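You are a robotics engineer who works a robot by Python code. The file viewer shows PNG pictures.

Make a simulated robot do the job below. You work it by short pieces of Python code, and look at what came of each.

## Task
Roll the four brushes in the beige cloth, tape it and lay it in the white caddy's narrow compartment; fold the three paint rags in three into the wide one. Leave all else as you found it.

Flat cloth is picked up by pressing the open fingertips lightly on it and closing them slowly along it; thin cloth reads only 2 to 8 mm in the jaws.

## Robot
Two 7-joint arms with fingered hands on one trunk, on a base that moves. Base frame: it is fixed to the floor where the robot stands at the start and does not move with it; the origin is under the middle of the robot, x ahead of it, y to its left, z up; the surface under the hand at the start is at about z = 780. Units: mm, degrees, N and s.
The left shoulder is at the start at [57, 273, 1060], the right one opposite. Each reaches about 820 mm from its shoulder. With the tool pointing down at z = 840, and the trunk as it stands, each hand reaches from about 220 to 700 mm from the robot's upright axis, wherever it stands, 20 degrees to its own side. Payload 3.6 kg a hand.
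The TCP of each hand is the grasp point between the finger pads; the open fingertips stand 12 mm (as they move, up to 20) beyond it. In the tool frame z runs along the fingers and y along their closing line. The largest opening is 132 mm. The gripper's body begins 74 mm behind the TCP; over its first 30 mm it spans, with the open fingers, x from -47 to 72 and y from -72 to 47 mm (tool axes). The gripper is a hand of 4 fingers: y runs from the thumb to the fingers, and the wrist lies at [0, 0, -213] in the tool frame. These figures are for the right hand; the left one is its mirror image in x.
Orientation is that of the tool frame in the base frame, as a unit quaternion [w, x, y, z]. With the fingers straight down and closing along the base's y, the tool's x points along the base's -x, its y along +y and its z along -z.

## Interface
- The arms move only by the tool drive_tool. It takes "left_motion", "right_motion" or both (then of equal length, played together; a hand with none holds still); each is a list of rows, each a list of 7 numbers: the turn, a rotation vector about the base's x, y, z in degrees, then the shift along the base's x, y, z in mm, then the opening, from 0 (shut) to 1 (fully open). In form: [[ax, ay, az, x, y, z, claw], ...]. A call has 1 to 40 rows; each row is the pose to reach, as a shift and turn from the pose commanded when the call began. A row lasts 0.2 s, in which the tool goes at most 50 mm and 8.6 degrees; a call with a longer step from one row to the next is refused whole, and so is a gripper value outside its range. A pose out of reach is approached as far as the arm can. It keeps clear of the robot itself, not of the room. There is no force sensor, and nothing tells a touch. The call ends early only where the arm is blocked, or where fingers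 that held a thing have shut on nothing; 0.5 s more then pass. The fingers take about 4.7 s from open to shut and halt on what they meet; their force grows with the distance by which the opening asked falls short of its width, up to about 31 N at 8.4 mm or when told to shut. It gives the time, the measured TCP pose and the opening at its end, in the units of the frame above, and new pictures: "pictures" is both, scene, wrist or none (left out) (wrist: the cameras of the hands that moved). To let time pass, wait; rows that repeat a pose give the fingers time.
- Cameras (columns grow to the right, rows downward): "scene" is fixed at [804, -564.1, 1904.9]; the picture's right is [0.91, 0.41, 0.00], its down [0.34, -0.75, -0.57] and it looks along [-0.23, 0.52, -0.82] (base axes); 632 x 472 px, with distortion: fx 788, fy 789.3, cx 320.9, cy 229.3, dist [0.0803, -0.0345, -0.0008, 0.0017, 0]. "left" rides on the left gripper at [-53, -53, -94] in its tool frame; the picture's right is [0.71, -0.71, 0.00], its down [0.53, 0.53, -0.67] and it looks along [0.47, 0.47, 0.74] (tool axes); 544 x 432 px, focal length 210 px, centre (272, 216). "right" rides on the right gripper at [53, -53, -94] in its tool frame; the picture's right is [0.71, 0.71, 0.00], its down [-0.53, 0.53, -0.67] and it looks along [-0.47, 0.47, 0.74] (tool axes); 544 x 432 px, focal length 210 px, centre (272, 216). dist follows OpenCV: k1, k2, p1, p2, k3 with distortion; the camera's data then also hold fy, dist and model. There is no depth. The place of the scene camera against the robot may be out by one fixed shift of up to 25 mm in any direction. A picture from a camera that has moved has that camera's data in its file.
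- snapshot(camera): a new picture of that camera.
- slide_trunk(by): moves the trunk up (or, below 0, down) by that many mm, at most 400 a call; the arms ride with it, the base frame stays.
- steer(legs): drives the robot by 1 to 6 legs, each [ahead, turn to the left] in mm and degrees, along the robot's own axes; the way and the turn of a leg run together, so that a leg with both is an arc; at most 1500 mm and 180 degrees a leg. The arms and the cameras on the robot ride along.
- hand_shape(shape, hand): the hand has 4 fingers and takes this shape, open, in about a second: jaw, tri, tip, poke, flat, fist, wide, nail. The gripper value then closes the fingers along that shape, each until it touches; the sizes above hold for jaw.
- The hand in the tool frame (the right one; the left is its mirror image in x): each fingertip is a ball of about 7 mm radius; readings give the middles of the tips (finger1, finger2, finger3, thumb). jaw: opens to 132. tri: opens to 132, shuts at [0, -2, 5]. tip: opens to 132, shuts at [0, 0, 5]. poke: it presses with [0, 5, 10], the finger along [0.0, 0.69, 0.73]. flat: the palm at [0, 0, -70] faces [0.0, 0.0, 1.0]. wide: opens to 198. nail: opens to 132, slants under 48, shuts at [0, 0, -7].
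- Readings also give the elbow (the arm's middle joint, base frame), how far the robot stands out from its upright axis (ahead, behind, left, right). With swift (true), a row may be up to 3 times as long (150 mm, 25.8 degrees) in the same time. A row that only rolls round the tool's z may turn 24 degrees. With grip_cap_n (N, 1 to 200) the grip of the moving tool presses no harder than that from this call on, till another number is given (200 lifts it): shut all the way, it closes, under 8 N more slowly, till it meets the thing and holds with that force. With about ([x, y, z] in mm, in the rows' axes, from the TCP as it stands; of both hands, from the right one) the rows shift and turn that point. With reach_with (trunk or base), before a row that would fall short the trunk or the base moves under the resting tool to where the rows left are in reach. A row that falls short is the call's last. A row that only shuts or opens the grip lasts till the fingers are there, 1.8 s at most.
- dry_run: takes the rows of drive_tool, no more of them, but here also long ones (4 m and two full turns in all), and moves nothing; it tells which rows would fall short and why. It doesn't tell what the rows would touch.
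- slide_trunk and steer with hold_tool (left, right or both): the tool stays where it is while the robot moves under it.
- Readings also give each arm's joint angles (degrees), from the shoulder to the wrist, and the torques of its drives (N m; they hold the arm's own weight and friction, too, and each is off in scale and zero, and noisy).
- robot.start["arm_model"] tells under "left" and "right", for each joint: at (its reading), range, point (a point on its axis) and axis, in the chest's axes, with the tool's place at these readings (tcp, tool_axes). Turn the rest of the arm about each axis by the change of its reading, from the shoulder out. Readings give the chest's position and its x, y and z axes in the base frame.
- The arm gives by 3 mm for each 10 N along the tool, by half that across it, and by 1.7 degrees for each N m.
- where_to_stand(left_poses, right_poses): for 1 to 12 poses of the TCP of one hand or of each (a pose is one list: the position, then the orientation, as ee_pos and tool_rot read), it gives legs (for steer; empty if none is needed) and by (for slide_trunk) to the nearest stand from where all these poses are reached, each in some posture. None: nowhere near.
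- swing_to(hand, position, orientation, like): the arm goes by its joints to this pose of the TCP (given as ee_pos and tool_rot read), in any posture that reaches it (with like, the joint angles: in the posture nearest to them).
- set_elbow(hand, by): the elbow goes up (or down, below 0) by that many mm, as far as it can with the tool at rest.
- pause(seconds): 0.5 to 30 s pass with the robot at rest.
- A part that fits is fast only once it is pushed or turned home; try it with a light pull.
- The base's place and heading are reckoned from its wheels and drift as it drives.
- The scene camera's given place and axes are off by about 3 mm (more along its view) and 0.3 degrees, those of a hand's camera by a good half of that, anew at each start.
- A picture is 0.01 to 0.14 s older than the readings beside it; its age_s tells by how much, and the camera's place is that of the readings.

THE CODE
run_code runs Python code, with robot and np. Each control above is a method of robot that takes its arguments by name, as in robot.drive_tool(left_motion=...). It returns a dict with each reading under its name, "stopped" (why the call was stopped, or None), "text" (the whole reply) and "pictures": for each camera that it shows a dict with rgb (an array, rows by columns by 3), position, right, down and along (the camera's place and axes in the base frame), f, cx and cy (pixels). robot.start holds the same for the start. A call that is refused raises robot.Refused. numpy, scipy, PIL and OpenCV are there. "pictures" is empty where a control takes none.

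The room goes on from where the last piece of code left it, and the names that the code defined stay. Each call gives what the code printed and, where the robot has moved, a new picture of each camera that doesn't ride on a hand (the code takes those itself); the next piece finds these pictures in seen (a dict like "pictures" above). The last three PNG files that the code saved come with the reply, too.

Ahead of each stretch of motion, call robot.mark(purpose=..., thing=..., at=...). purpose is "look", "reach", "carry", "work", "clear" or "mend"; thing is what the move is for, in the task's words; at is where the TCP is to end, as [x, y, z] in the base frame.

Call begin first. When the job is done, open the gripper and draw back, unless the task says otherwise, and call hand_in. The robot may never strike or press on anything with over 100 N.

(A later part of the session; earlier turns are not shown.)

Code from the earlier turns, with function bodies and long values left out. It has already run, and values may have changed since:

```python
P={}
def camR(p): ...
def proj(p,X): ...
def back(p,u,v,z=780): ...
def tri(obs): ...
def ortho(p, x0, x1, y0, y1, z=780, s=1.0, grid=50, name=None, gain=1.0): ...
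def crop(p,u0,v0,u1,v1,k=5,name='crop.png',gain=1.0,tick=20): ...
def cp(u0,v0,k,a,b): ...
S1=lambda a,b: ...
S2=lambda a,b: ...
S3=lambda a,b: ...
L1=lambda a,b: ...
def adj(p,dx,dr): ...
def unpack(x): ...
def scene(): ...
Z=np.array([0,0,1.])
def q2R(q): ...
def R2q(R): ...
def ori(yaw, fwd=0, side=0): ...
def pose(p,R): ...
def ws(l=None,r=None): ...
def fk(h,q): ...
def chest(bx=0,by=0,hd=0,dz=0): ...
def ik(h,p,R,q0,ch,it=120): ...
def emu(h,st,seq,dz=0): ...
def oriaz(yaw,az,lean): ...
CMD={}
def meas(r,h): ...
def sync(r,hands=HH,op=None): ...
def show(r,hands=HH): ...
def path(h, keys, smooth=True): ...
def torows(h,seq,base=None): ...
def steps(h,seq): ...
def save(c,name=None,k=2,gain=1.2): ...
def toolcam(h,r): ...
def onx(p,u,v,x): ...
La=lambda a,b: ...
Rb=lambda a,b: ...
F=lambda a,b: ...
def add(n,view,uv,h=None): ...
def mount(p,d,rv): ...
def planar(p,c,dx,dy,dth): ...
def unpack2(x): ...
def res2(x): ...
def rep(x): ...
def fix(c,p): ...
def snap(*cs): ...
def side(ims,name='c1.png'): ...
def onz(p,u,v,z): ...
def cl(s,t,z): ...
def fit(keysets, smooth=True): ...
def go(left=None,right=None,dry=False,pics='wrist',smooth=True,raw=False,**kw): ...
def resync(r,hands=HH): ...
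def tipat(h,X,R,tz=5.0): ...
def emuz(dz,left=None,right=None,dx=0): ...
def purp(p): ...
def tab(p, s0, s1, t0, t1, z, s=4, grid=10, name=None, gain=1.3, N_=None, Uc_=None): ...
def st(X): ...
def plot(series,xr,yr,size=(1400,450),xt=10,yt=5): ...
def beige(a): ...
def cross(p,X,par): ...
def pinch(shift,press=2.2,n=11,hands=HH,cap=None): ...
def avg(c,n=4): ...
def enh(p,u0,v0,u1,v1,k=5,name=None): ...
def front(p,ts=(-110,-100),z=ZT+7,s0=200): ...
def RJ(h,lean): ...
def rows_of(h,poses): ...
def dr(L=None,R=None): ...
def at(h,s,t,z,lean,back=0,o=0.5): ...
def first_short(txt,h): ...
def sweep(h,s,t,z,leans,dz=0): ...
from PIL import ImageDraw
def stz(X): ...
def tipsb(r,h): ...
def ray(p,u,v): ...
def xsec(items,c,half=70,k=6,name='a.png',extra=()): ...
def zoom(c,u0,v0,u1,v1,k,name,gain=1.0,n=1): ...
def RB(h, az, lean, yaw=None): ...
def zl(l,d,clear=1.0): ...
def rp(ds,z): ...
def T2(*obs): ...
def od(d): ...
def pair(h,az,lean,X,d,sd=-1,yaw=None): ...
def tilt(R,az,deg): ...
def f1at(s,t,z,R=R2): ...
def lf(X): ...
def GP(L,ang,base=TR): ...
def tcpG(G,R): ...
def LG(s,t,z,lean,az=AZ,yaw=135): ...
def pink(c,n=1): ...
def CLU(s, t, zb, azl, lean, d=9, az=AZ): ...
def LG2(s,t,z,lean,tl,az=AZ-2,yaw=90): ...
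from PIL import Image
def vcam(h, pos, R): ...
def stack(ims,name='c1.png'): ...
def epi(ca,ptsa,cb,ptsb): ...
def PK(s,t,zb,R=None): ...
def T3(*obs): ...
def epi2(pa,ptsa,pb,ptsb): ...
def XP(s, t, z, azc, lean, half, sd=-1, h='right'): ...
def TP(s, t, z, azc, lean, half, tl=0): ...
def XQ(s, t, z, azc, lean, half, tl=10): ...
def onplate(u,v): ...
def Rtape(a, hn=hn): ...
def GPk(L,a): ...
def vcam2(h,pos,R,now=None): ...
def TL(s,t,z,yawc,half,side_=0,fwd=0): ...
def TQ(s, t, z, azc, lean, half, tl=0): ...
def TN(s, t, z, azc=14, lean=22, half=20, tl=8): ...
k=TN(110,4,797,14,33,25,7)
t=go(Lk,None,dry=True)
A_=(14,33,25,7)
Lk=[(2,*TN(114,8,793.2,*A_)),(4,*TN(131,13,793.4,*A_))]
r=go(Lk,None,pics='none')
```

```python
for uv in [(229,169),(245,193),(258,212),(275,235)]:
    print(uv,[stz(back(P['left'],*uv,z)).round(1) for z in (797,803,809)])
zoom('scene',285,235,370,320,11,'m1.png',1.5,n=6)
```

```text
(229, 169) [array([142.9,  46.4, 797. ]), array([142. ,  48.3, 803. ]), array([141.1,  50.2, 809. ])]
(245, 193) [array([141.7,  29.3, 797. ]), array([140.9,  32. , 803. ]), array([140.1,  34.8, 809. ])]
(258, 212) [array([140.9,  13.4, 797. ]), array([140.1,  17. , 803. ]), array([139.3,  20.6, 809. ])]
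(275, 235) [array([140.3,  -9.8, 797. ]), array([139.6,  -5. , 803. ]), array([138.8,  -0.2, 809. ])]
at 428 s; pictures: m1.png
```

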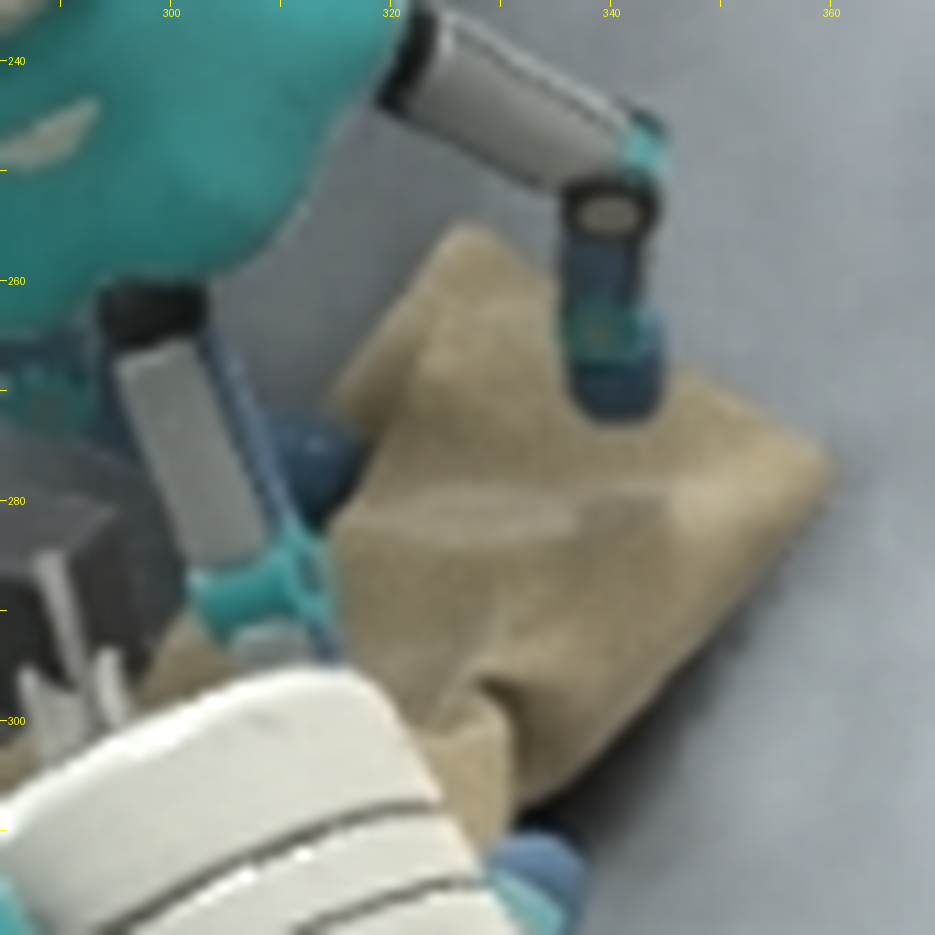

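```python
def TN2(s,t,z,half,o=None):
    p,R,oo=TN(s,t,z,14,33,half,7); return (p,R,oo if o is None else o)
S=[TN2(133,15,794.5,23),TN2(135,17,795.5,20),TN2(136.5,19,796.5,17),TN2(137.5,20.5,797.5,14),TN2(138,22,798.5,11),TN2(138.5,23,799.5,8,0.0),TN2(138.5,23,800,6,0.0),TN2(138.5,23,800,6,0.0),TN2(138.5,23,800,6,0.0)]
r=go(S,None,raw=True,pics='none',grip_cap_n=15)
if r['stopped']: resync(r,('left',))
snap(); print([np.round(x,1) for x in tipsb(r,'left')])
b=zoom('left',170,90,400,290,5,None,1.15,n=4); a=zoom('scene',285,235,370,320,9,None,1.5,n=3); side([b,a],'m1.png')
```

```text
t 430.6 stopped None
left pos [550.7  51.  807.7] d [-0.2 -0.3  0.3] rot err [ 0.1 -0.  -0.1] w 0.0 q [ 134.   23. -104.  111.  -98.   65.  131.] tq [11.76, 5.38, 3.73, -3.01, -0.17, 0.18, 0.1]
   tips [[-95.3, -0.1, -9.3], [0.3, 2.8, 9.4], [91.8, 0.5, -5.9], [-0.2, -2.2, 5.2]]
[array([112.5, 115.8, 804. ]), array([143.3,  23.5, 798.4]), array([158.4, -64.6, 823.4]), array([144.9,  25.2, 804.5])]
at 431 s; pictures: scene, m1.png
```

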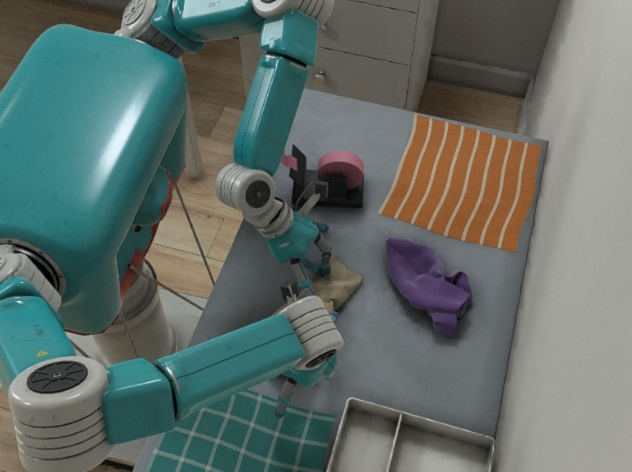

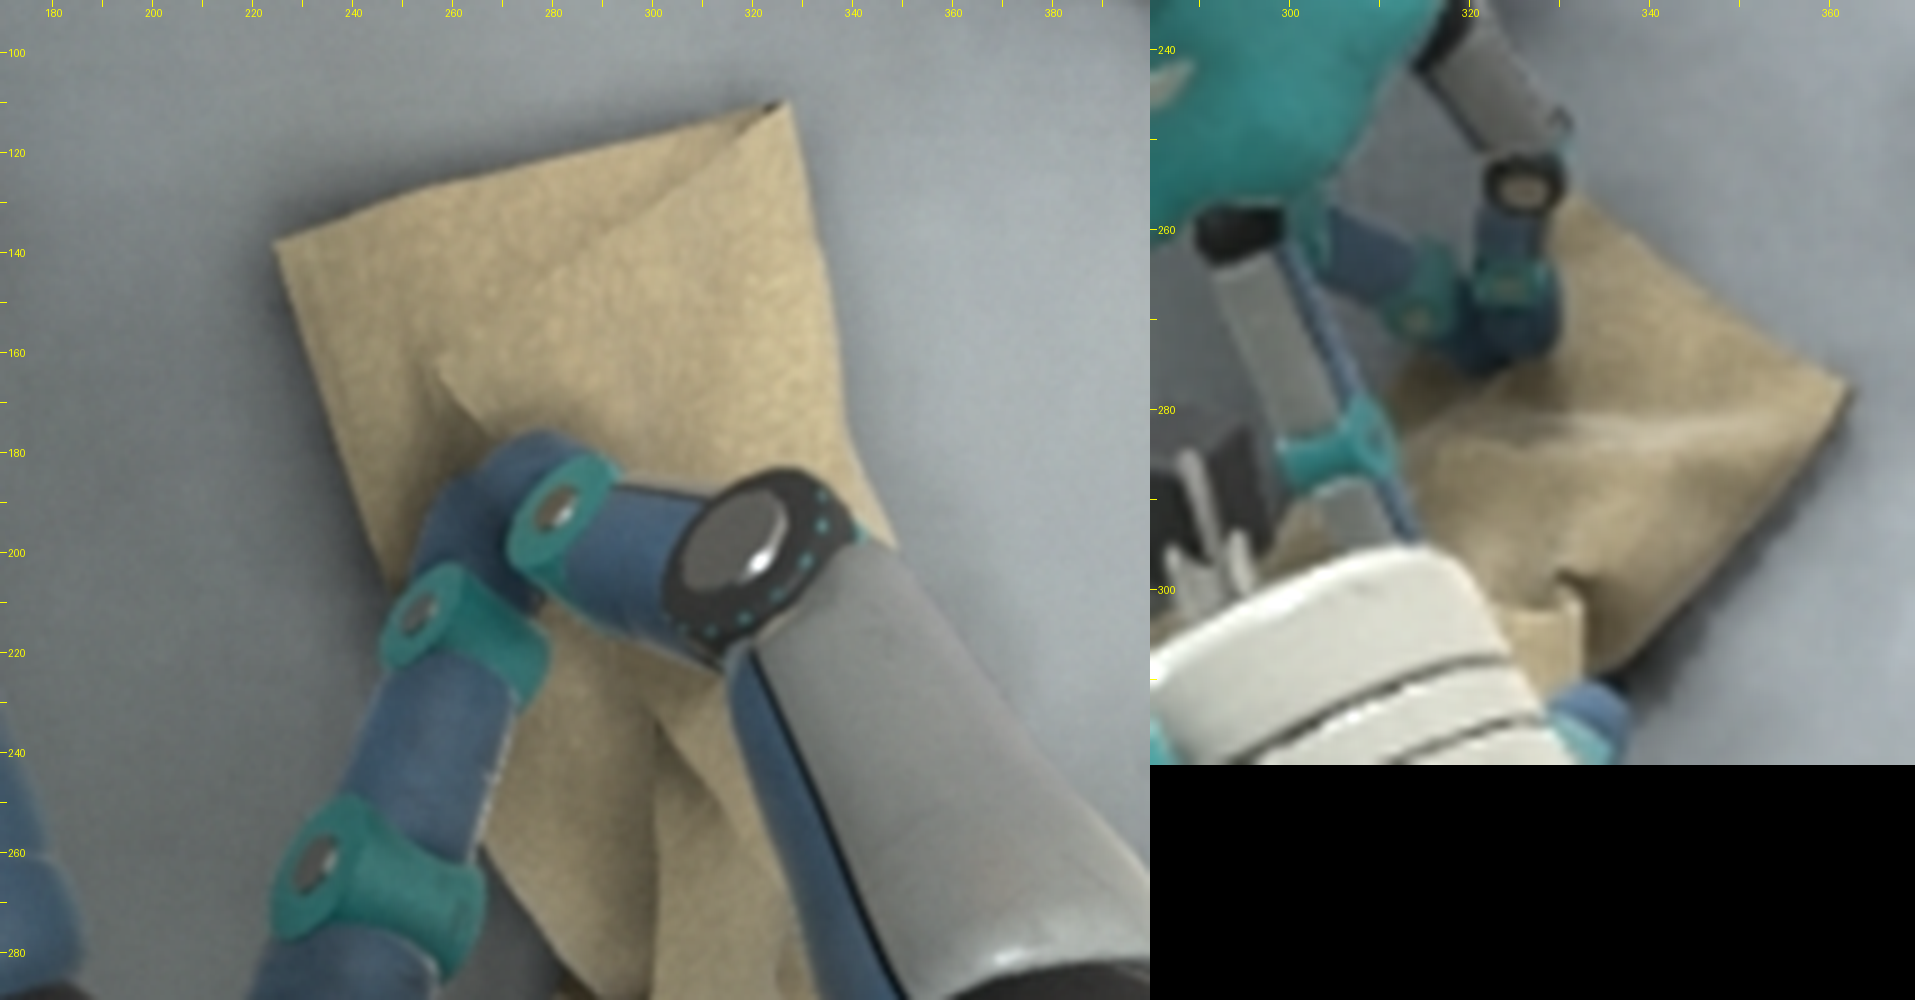

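```python
robot.mark(purpose='mend',thing='beige cloth',at=list(map(float,cl(90,52,799))))
k1=TL(152,36,822,-28,13,0); k2=TL(152,36,793.2,-28,13,0); k3=TL(122,46,793.2,-18,13,0); k4=TL(90,52,793.2,-8,13,0)
print([stz(k2[0]+k2[1].apply(x)).round() for x in ([94,0,-7],[-94,0,-7])])
Lk=[(3,CMD['left'][0]+Z*20,None,0.08),(6,*k1),(4,*k2)]
t=go(Lk,None,dry=True)
if t.startswith('every'):
    r=go(Lk,None,pics='none'); snap(); print([np.round(x,1) for x in tipsb(r,'left')])
    b=zoom('left',150,70,400,290,5,'m1.png',1.15,n=2)
```

```text
[array([235.,  -8., 805.]), array([ 69.,  80., 805.])]
16 rows {'left': (np.float64(8.2), np.float64(8.1))}
every row is in reach
left fingertips at the last pose, as now bent (base frame): [[483.0, 95.0, 798.0], [560.0, 61.0, 790.0], [640.0, 33.0, 799.0], [562.0, 68.0, 792.0]]
t 434.9 stopped None
left pos [560.7  63.9 798.5] d [-0.3 -0.1  0.3] rot err [ 0.1 -0.1 -0.1] w 12.9 q [122.  27. -97.  87. -64.  72. 136.] tq [13.45, 5.16, 4.5, -2.01, 0.02, -0.04, 0.21]
   tips [[-95.8, -0.3, -8.9], [-0.7, 12.4, 5.2], [96.3, 0.1, -8.8], [-0.7, -13.1, 5.1]]
[array([ 67.2,  81.3, 807.2]), array([145.2,  25.3, 793.3]), array([236.5,  -9.5, 807.5]), array([157.2,  47.8, 793.4])]
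at 435 s; pictures: scene, m1.png
```

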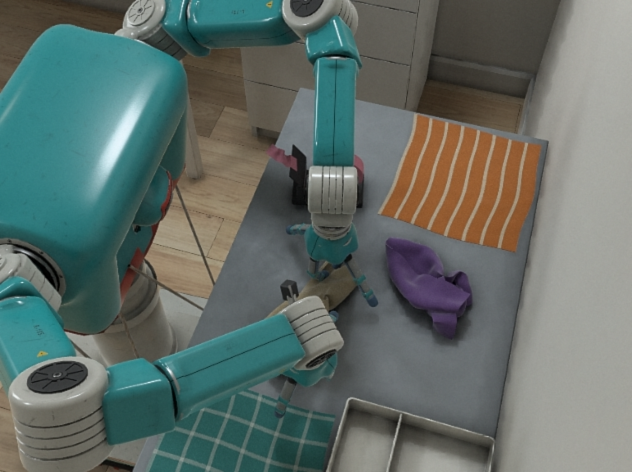

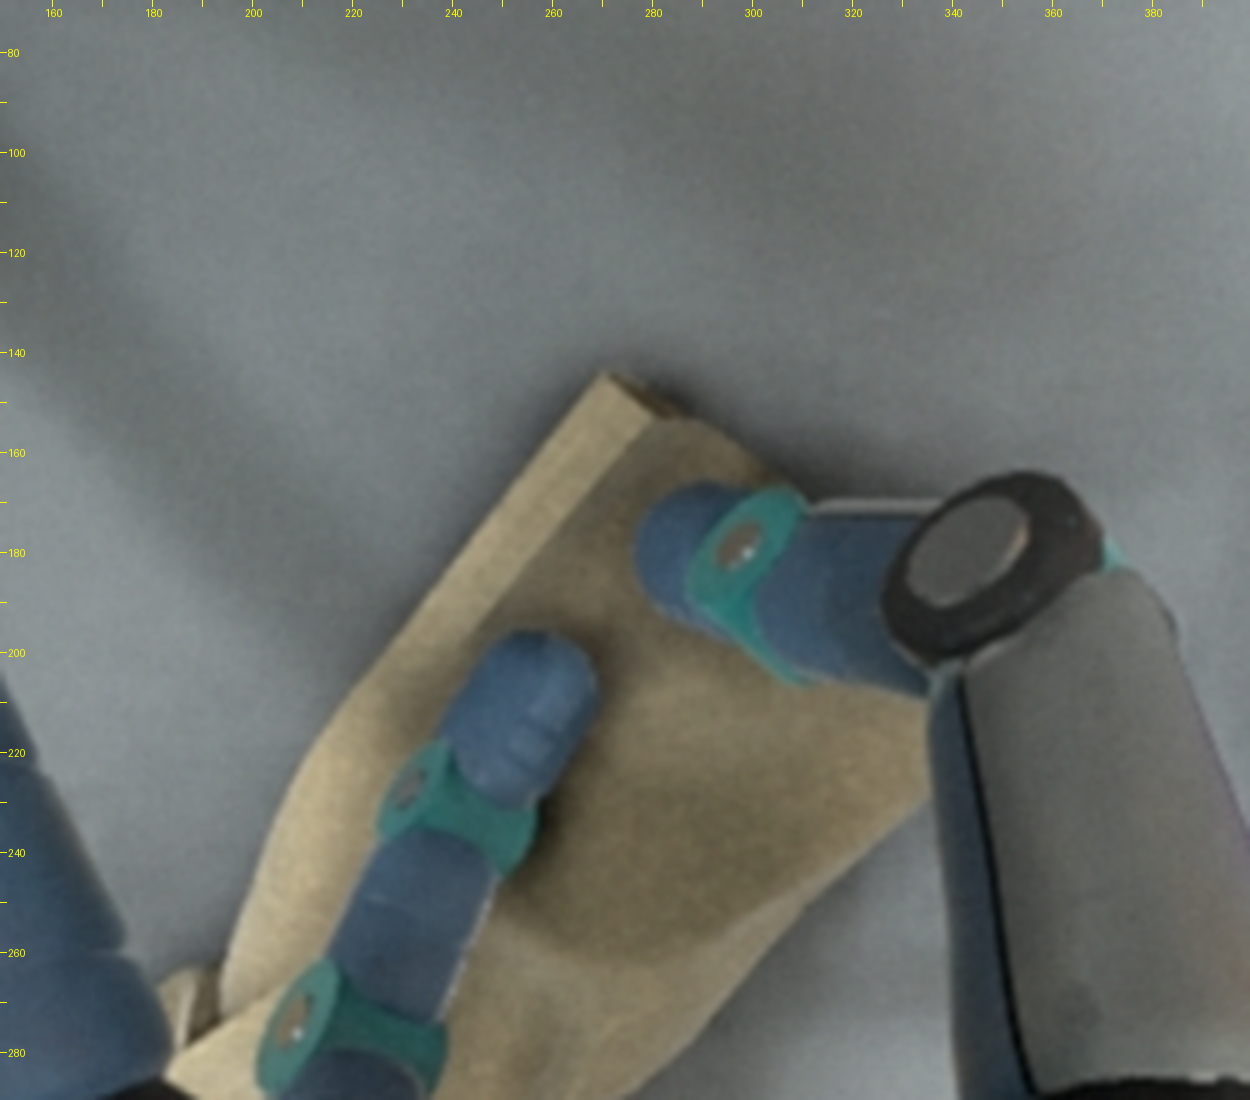

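```python
k3=TL(118,50,793.0,-20,13,0)
r=go([(6,*k3)],None,pics='none'); snap(); print([np.round(x,1) for x in tipsb(r,'left')])
b=zoom('left',150,70,400,290,4,None,1.15,n=2); a=zoom('scene',260,235,380,340,8,None,1.5,n=3); side([b,a],'m1.png')
```

```text
t 436.7 stopped None
left pos [525.7  74.4 798. ] d [0.  0.3 0. ] rot err [ 0.2 -0.   0. ] w 12.9 q [124.  31. -98.  97. -64.  69. 150.] tq [12.69, 4.26, 4.71, -2.64, 0.09, 0.03, 0.09]
   tips [[-95.8, -0.3, -8.9], [-0.7, 12.4, 5.2], [96.3, 0.1, -8.8], [-0.7, -13.1, 5.1]]
[array([ 28.1,  83.2, 806.9]), array([113.2,  38.9, 792.8]), array([208.5,  17.3, 806.8]), array([121.9,  62.8, 793. ])]
at 438 s; pictures: scene, m1.png
```

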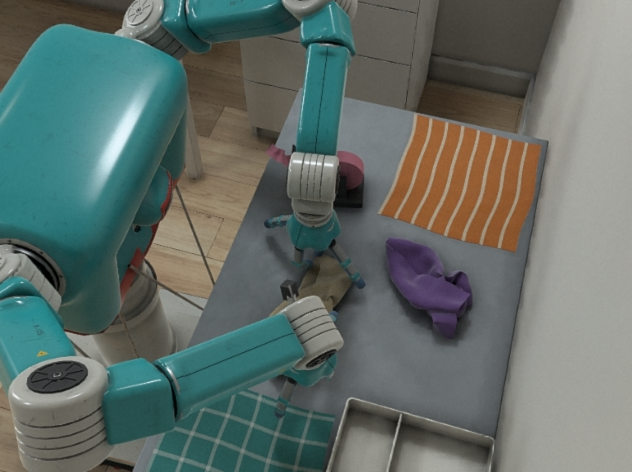

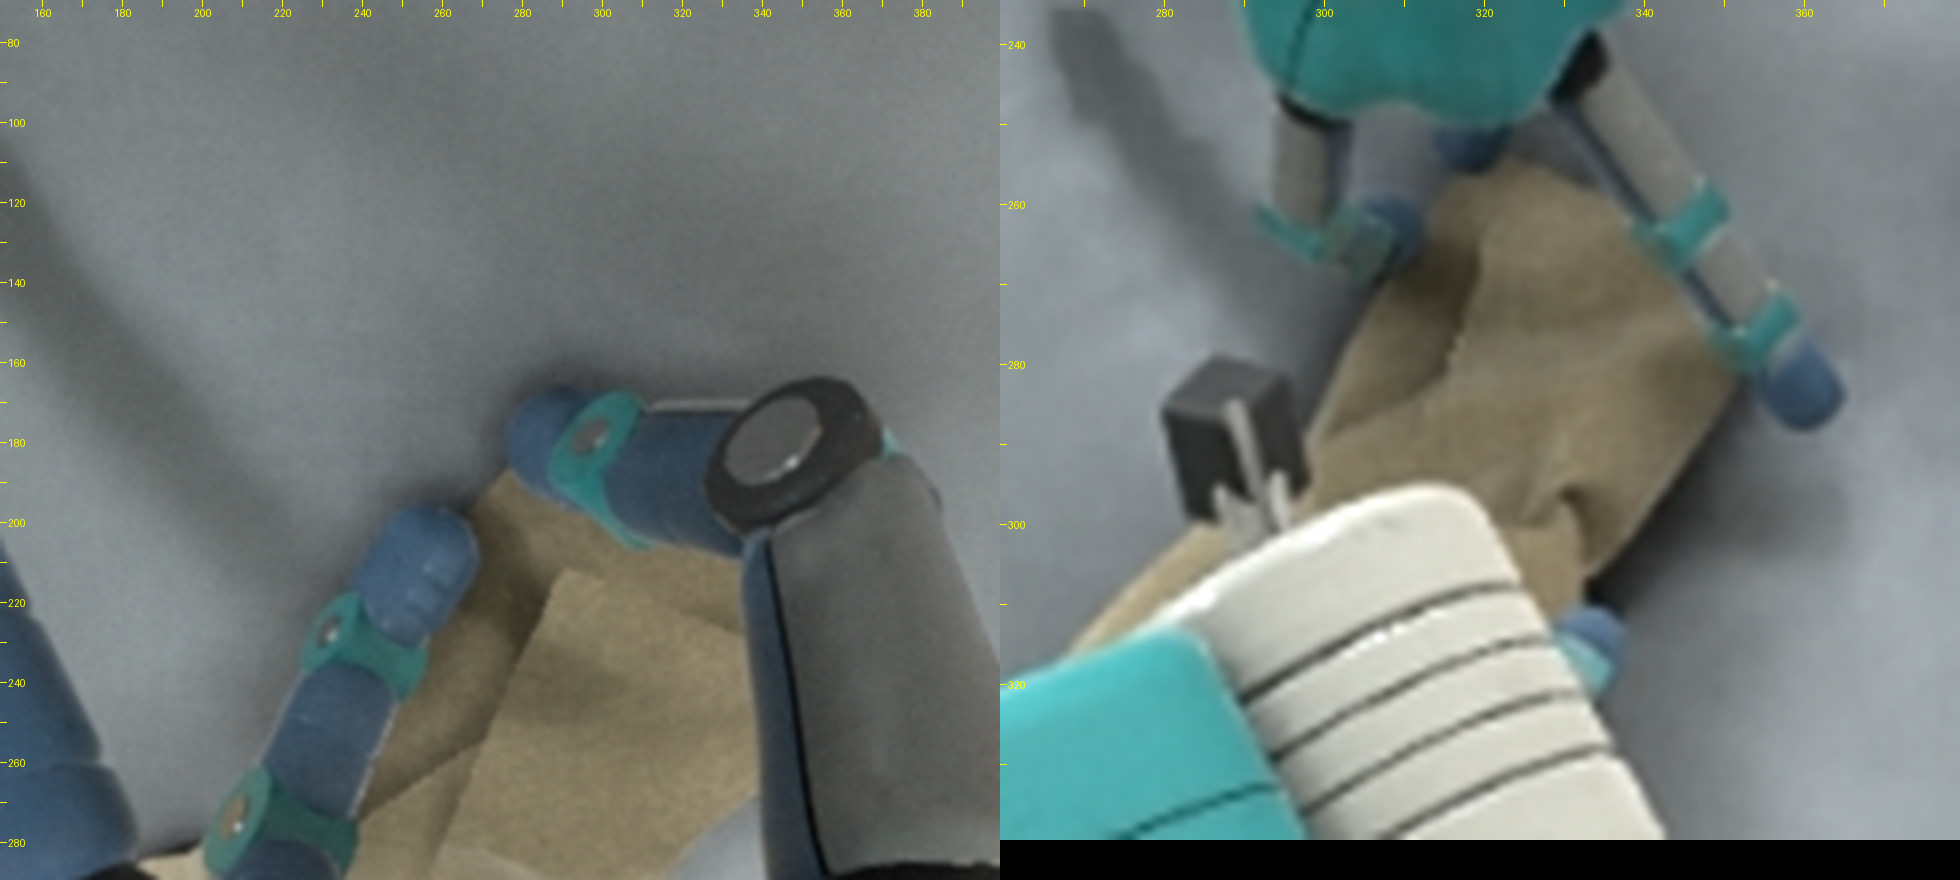

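```python
k1=TL(150,-35,858,-15,10,-20)
print([stz(k1[0]+k1[1].apply(x)).round() for x in ([94,0,-7],[-94,0,-7],[0,0,-100])], stz(P['right']['position']).round())
Lk=[(3,CMD['left'][0]+Z*30,None,None),(7,*k1)]
t=go(Lk,None,dry=True)
if t.startswith('every'):
    r=go(Lk,None,pics='none'); snap(); print([np.round(x,1) for x in tipsb(r,'left')])
    b=zoom('left',110,0,440,300,4,'m1.png',1.15,n=3)
    tab(P['left'],60,240,-170,100,800,s=5,gain=1.1,grid=20,name='m2.png')
```

```text
[array([241., -54., 878.]), array([ 59.,  -8., 861.]), array([150.,   1., 957.])] [ 142. -123.  954.]
10 rows {'left': (np.float64(21.0), np.float64(2.9))}
every row is in reach
left fingertips at the last pose, as now bent (base frame): [[472.0, 11.0, 862.0], [565.0, -18.0, 862.0], [661.0, -15.0, 880.0], [569.0, 5.0, 853.0]]
t 440.4 stopped None
left pos [566.3  -5.  862.3] d [-0.5  0.1 -0.4] rot err [0.1 0.  0.1] w 6.2 q [122.  29. -90.  86. -58.  61. 148.] tq [13.94, 5.93, 4.49, -2.02, 0.08, -0.31, 0.2]
   tips [[-95.8, -0.3, -8.9], [-0.4, 9.1, 4.4], [93.1, -0.3, -7.7], [0.2, -9.0, 4.8]]
[array([ 57. ,  -6.8, 861.8]), array([146.8, -42.8, 861.1]), array([239.5, -52.7, 878. ]), array([152.1, -26.7, 854.9])]
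at 441 s; pictures: scene, m1.png, m2.png
```

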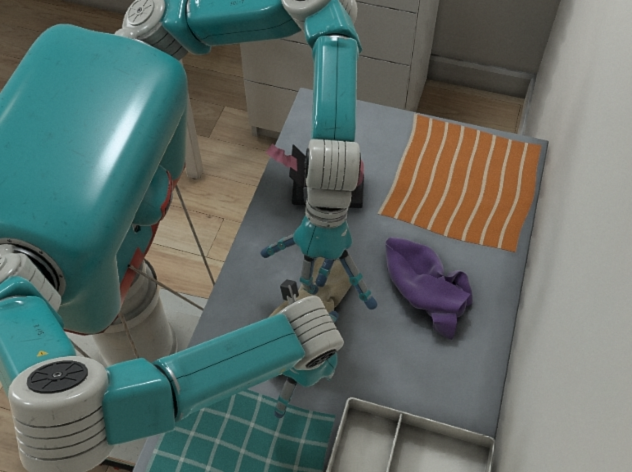

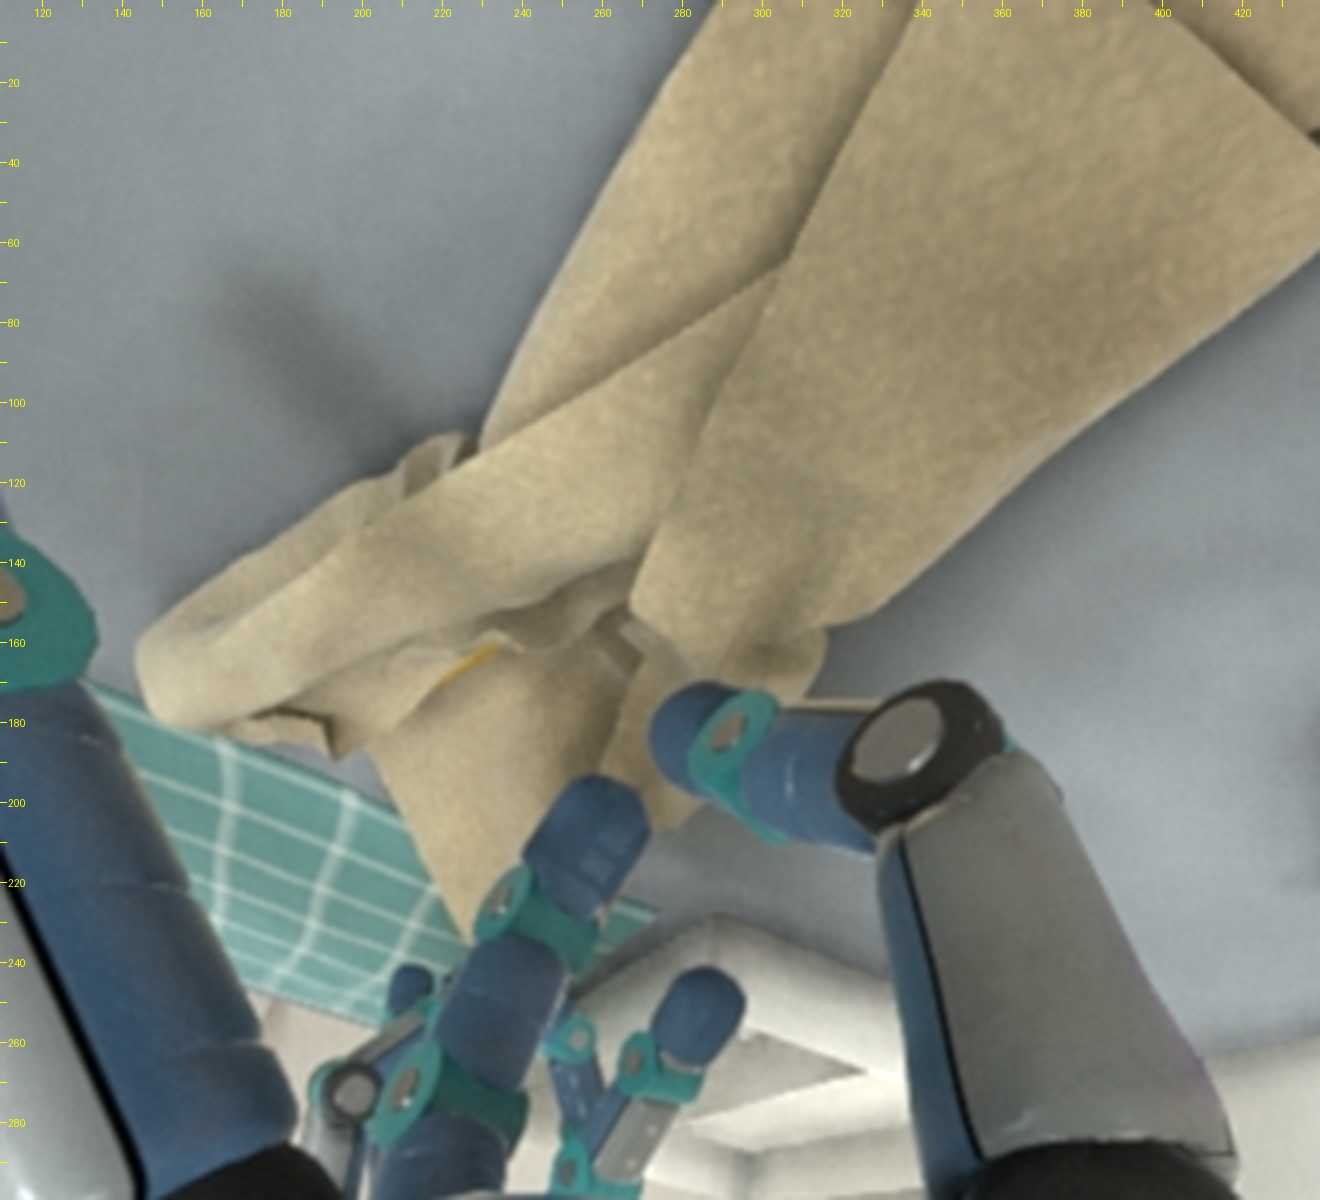

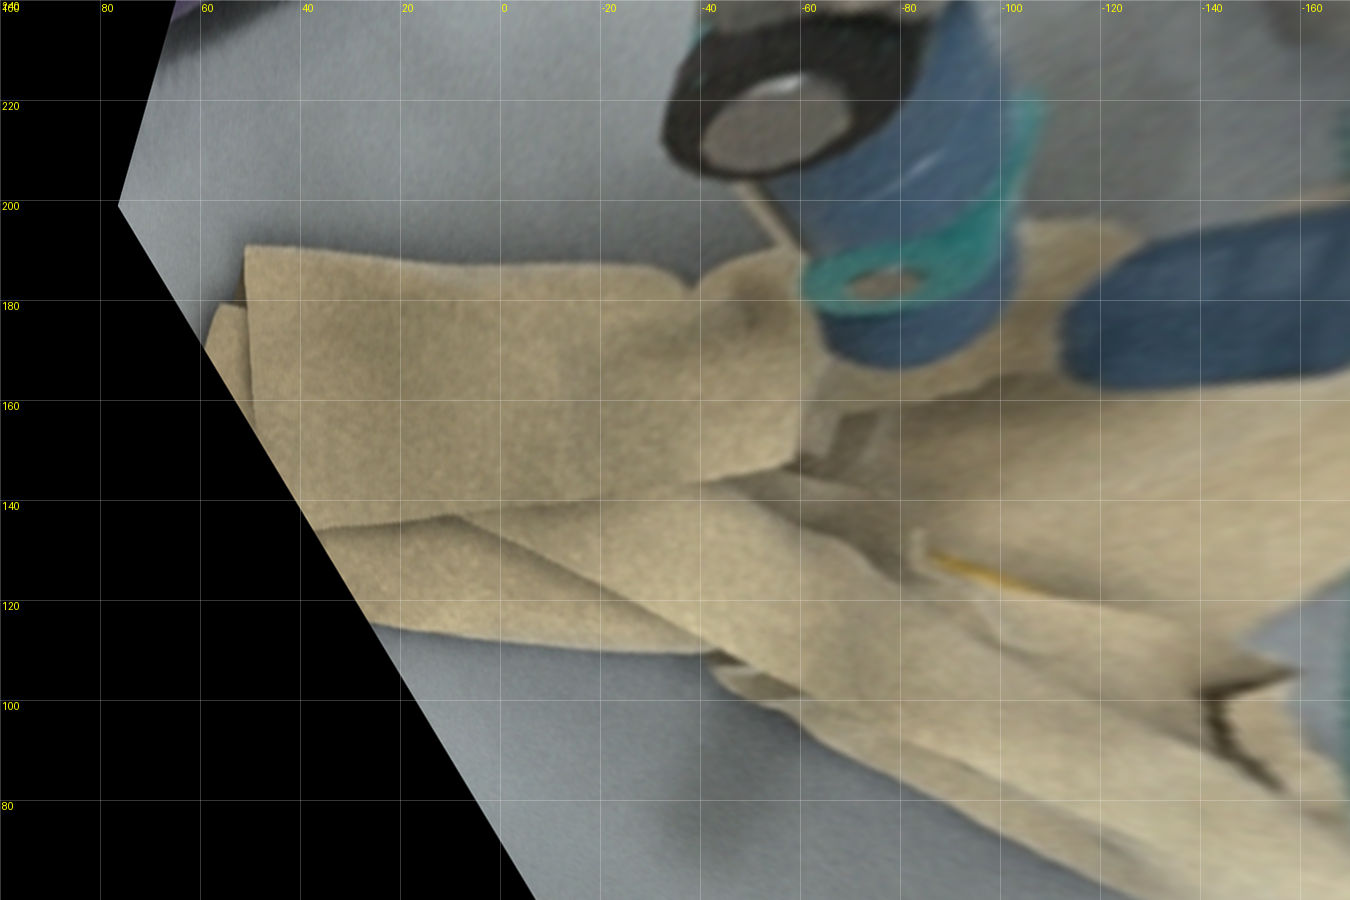

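```python
a=Image.fromarray(np.clip(P['right']['rgb']*1.6,0,255).astype('uint8')[0:220,200:420]).resize((1100,1100),Image.LANCZOS); d=ImageDraw.Draw(a)
for u in range(200,420,20): d.text(((u-200)*5,0),str(u),fill='yellow')
for v in range(20,220,20): d.text((0,v*5),str(v),fill='yellow')
for uv,col in (((267,150),'red'),((277,164),'blue'),((262,190),'green')):
    for z in range(795,836,5):
        X=back(P['left'],*uv,z); q=proj(P['right'],X)
        if np.all(np.isfinite(q)): d.text(((q[0]-200)*5,q[1]*5),'.%d'%z,fill=col)
        if z%10==0: print(uv,stz(X).round(),q.round())
a.save('m1.png')
```

```text
(267, 150) [146. -56. 800.] [333.  -9.]
(267, 150) [143. -47. 810.] [348. -46.]
(267, 150) [141. -38. 820.] [367. -93.]
(267, 150) [138. -29. 830.] [ 392. -157.]
(277, 164) [160. -64. 800.] [342.  27.]
(277, 164) [157. -55. 810.] [356.  -6.]
(277, 164) [153. -45. 820.] [374. -48.]
(277, 164) [149. -35. 830.] [ 399. -104.]
(262, 190) [ 166. -106.  800.] [306. 103.]
(262, 190) [162. -93. 810.] [317.  77.]
(262, 190) [158. -80. 820.] [331.  44.]
(262, 190) [154. -67. 830.] [350.   1.]
at 441 s; pictures: m1.png
```

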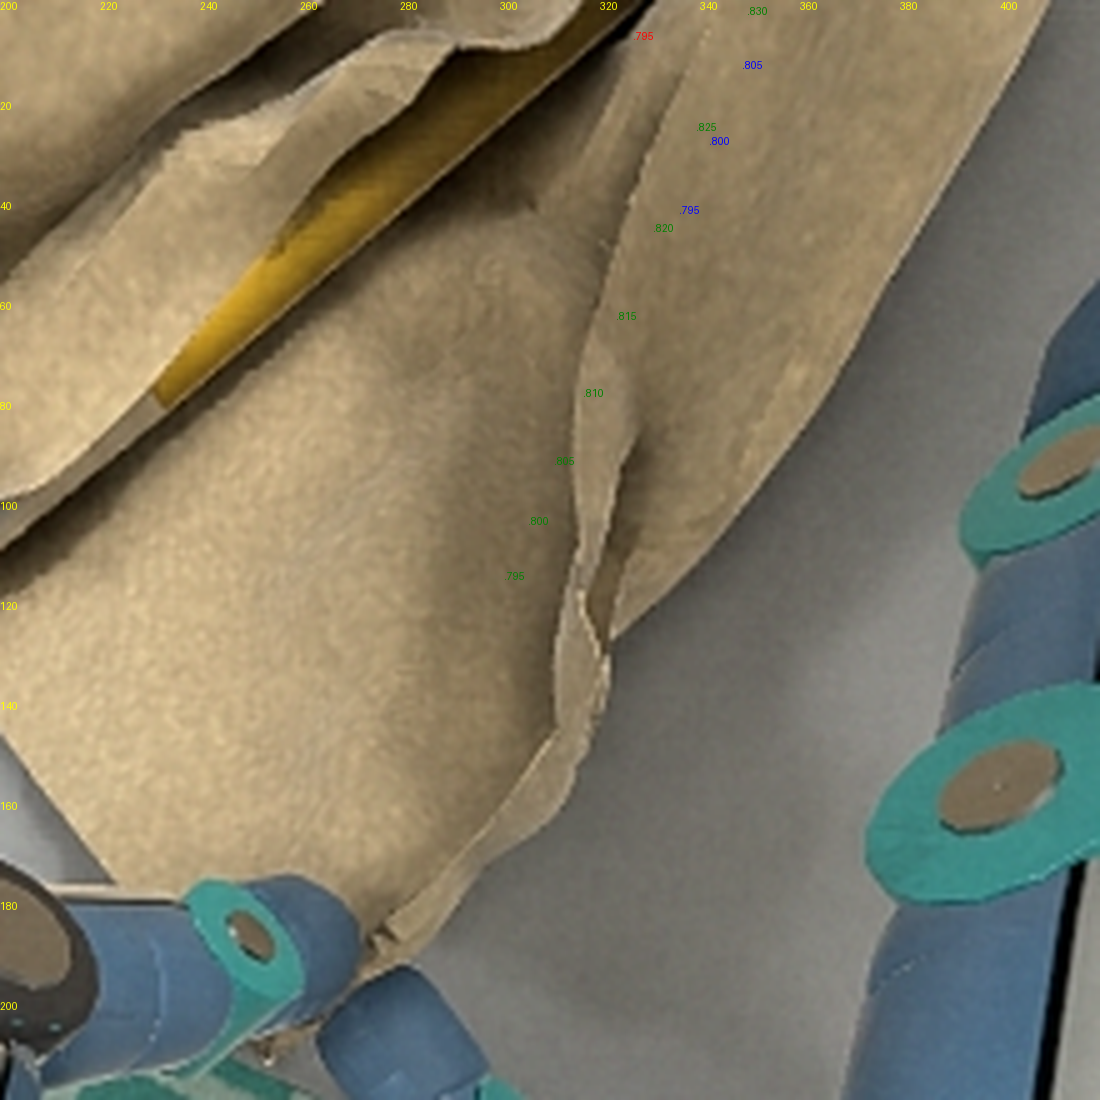

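```python
B_=(42,20,52,0)
k1=TN(138,-76,850,*B_); k2=TN(143,-77,803,*B_); k3=TN(160,-68,799,*B_)
print([stz(k2[0]+k2[1].apply(x)).round() for x in ([94,0,-7],[-94,0,-7],[0,52,5],[0,-52,5],[0,0,-100],[-53,-53,-94])])
robot.mark(purpose='mend',thing='beige cloth',at=list(map(float,TN(255,15,795,*B_)[0])))
Lk=[(8,*k1),(5,*k2),(3,*k3)]
t=go(Lk,None,dry=True)
if t.startswith('every'):
    r=go(Lk,None,pics='none'); snap(); print([np.round(x,1) for x in tipsb(r,'left')]); show(r,('right',))
    b=zoom('left',110,60,400,330,4,None,1.15,n=3); a=zoom('right',200,0,460,220,4,None,1.6); side([b,a],'m1.png')
```

```text
[array([ 239., -117.,  832.]), array([113.,  23., 832.]), array([143., -77., 803.]), array([216., -12., 839.]), array([153., -68., 919.]), array([156.,   6., 932.])]
16 rows {'left': (np.float64(13.4), np.float64(6.3))}
left hand would fall short: row 7, 8, 9, 10, 11, 12, 13, 14, 15, 16 (row 7: the arm would meet the robot's body; short by 2.0 mm and 6.0 degrees; the last pose is in reach with the trunk moved by -100.0 mm; with reach_with the robot looks for a place from which the rows are in reach)
left fingertips at the last pose, as now bent (base frame): [[538.0, 58.0, 830.0], [607.0, -8.0, 813.0], [680.0, -68.0, 829.0], [619.0, 5.0, 820.0]]
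at 441 s; pictures: scene
```

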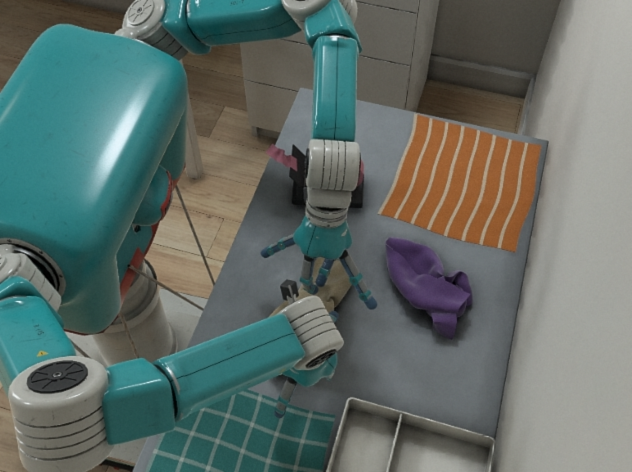

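```python
for B_ in [(35,10,50,6),(30,8,50,8),(35,4,50,4)]:
    k1=TN(138,-74,850,*B_); k2=TN(143,-75,803,*B_); k3=TN(160,-68,799,*B_)
    print(B_,[stz(k2[0]+k2[1].apply(x)).round() for x in ([94,0,-7],[-94,0,-7],[0,-50,5],[0,0,-100],[-53,-53,-94])])
    Lk=[(8,*k1),(5,*k2),(3,*k3)]
    t=go(Lk,None,dry=True)
    if t.startswith('every'): break
if t.startswith('every'):
    r=go(Lk,None,pics='none'); snap(); print([np.round(x,1) for x in tipsb(r,'left')]); show(r,('right',))
    b=zoom('left',110,60,400,330,4,None,1.15,n=3); a=zoom('right',200,0,460,220,4,None,1.6); side([b,a],'m1.png')
```

```text
(35, 10, 50, 6) [array([ 234., -123.,  833.]), array([127.,  30., 814.]), array([223., -17., 820.]), array([162., -48., 914.]), array([175.,  26., 912.])]
16 rows {'left': (np.float64(13.4), np.float64(5.9))}
every row is in reach
left fingertips at the last pose, as now bent (base frame): [[551.0, 66.0, 811.0], [610.0, -11.0, 806.0], [676.0, -76.0, 830.0], [624.0, 1.0, 809.0]]
t 444.6 stopped None
left pos [616.4  -4.9 812.7] d [0.5 0.5 0.2] rot err [-0.2  0.1  0. ] w 87.8 q [124.  13. -95.  68. -72.  74. 110.] tq [13.64, 6.09, 3.87, -2.86, 0.07, 0.05, 0.11]
   tips [[-95.8, -0.3, -8.9], [-0.2, 49.8, 6.2], [97.5, 0.4, -10.0], [0.3, -50.5, 6.2]]
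[array([143.1,  39.4, 811.4]), array([160.8, -67.3, 798.2]), array([ 252.7, -118.4,  832.7]), array([241. ,  -9.5, 815.2])]
t 444.6 stopped None
right pos [ 603.5 -127.3  845.7] d [0.4 0.3 0.9] rot err [0.  0.3 0. ] w 9.0 q [ 130.   69. -117.  105.  133.  -64.   57.] tq [13.91, 1.26, 3.32, -1.98, 0.14, 0.03, 0.05]
   tips [[82.9, 0.0, 0.8], [0.0, 5.0, 1.1], [-75.7, 0.4, 3.6], [-0.1, -6.6, 2.5]]
at 445 s; pictures: scene
```

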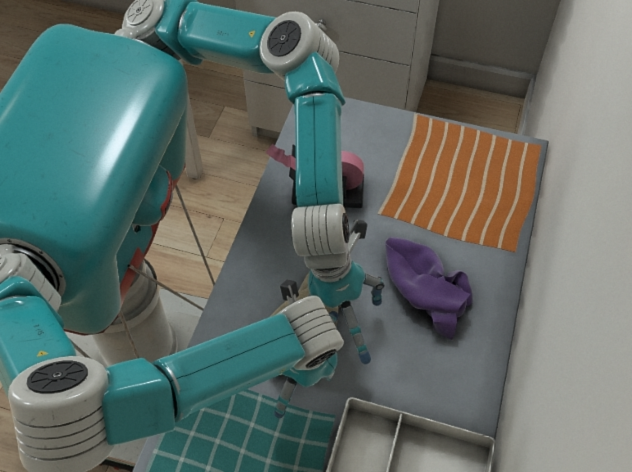

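View /workdir/runs/start0/m1.png

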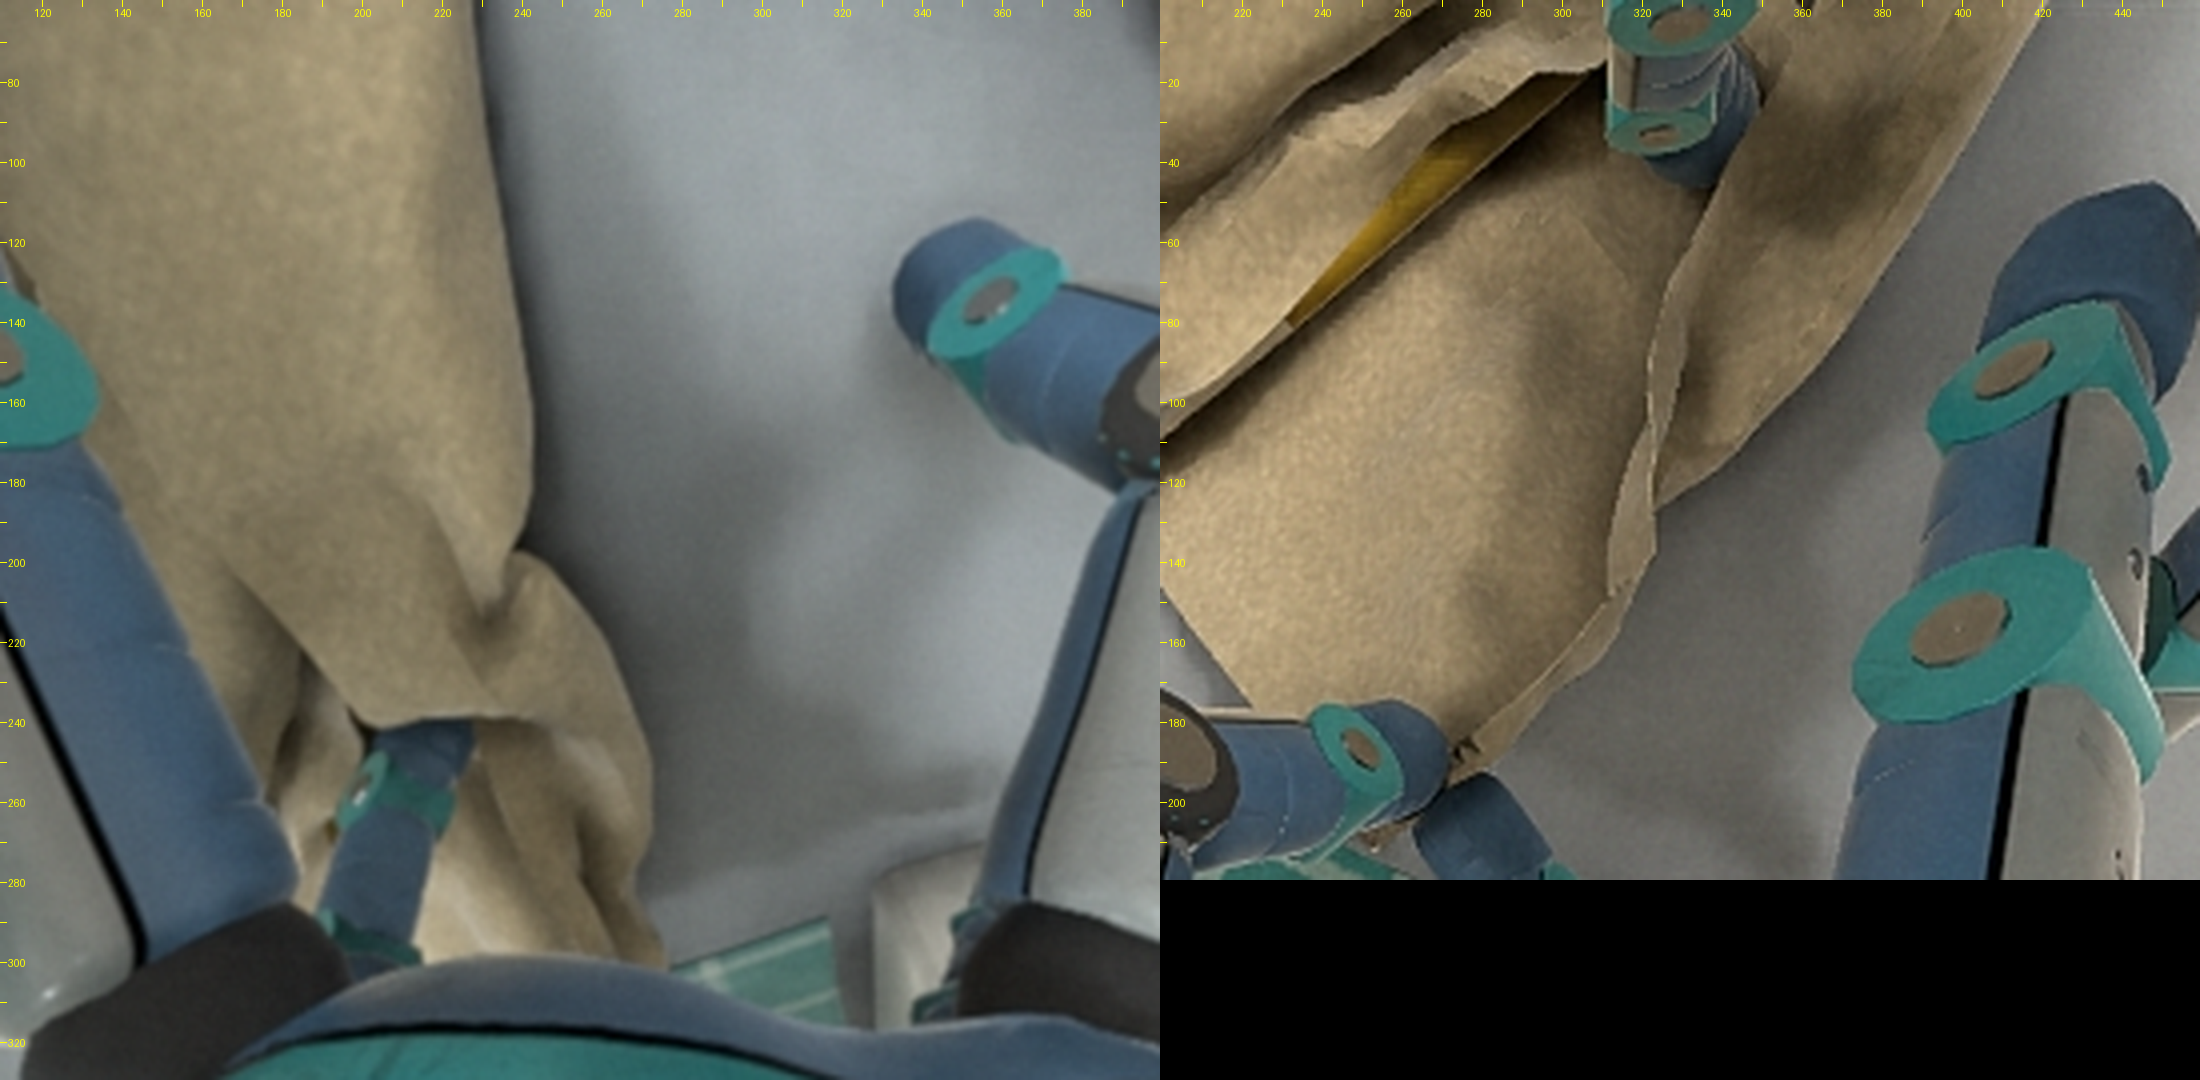

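```python
Lk=[(3,*TN(174,-54,803,32,12,46,6)),(3,*TN(183,-30,811,26,15,39,6)),(3,*TN(187,-6,817,20,18,32,6))]
t=go(Lk,None,dry=True)
if t.startswith('every'):
    r=go(Lk,None,pics='none'); snap(); print([np.round(x,1) for x in tipsb(r,'left')])
    b=zoom('left',110,40,400,330,4,None,1.15,n=3); a=zoom('right',200,0,520,220,3,None,1.6); side([b,a],'m2.png')
```

```text
9 rows {'left': (np.float64(6.8), np.float64(2.1))}
every row is in reach
left fingertips at the last pose, as now bent (base frame): [[580.0, 125.0, 830.0], [586.0, 18.0, 810.0], [665.0, -47.0, 851.0], [670.0, 63.0, 841.0]]
t 450.1 stopped None
left pos [626.   40.  831.2] d [ 0.3 -0.4 -0.4] rot err [-0.4  0.1  0. ] w 49.1 q [125.  22. -97.  81. -79.  70. 101.] tq [13.92, 5.21, 4.17, -3.15, -0.05, 0.08, 0.17]
   tips [[-95.8, -0.3, -8.9], [-0.2, 29.0, 5.0], [92.0, 0.2, -5.7], [0.1, -32.4, 4.6]]
[array([178.6,  94.4, 829.2]), array([189.8,  -5.3, 817.7]), array([243.3, -81.1, 846.6]), array([244. ,  16.4, 836.6])]
at 451 s; pictures: scene
```

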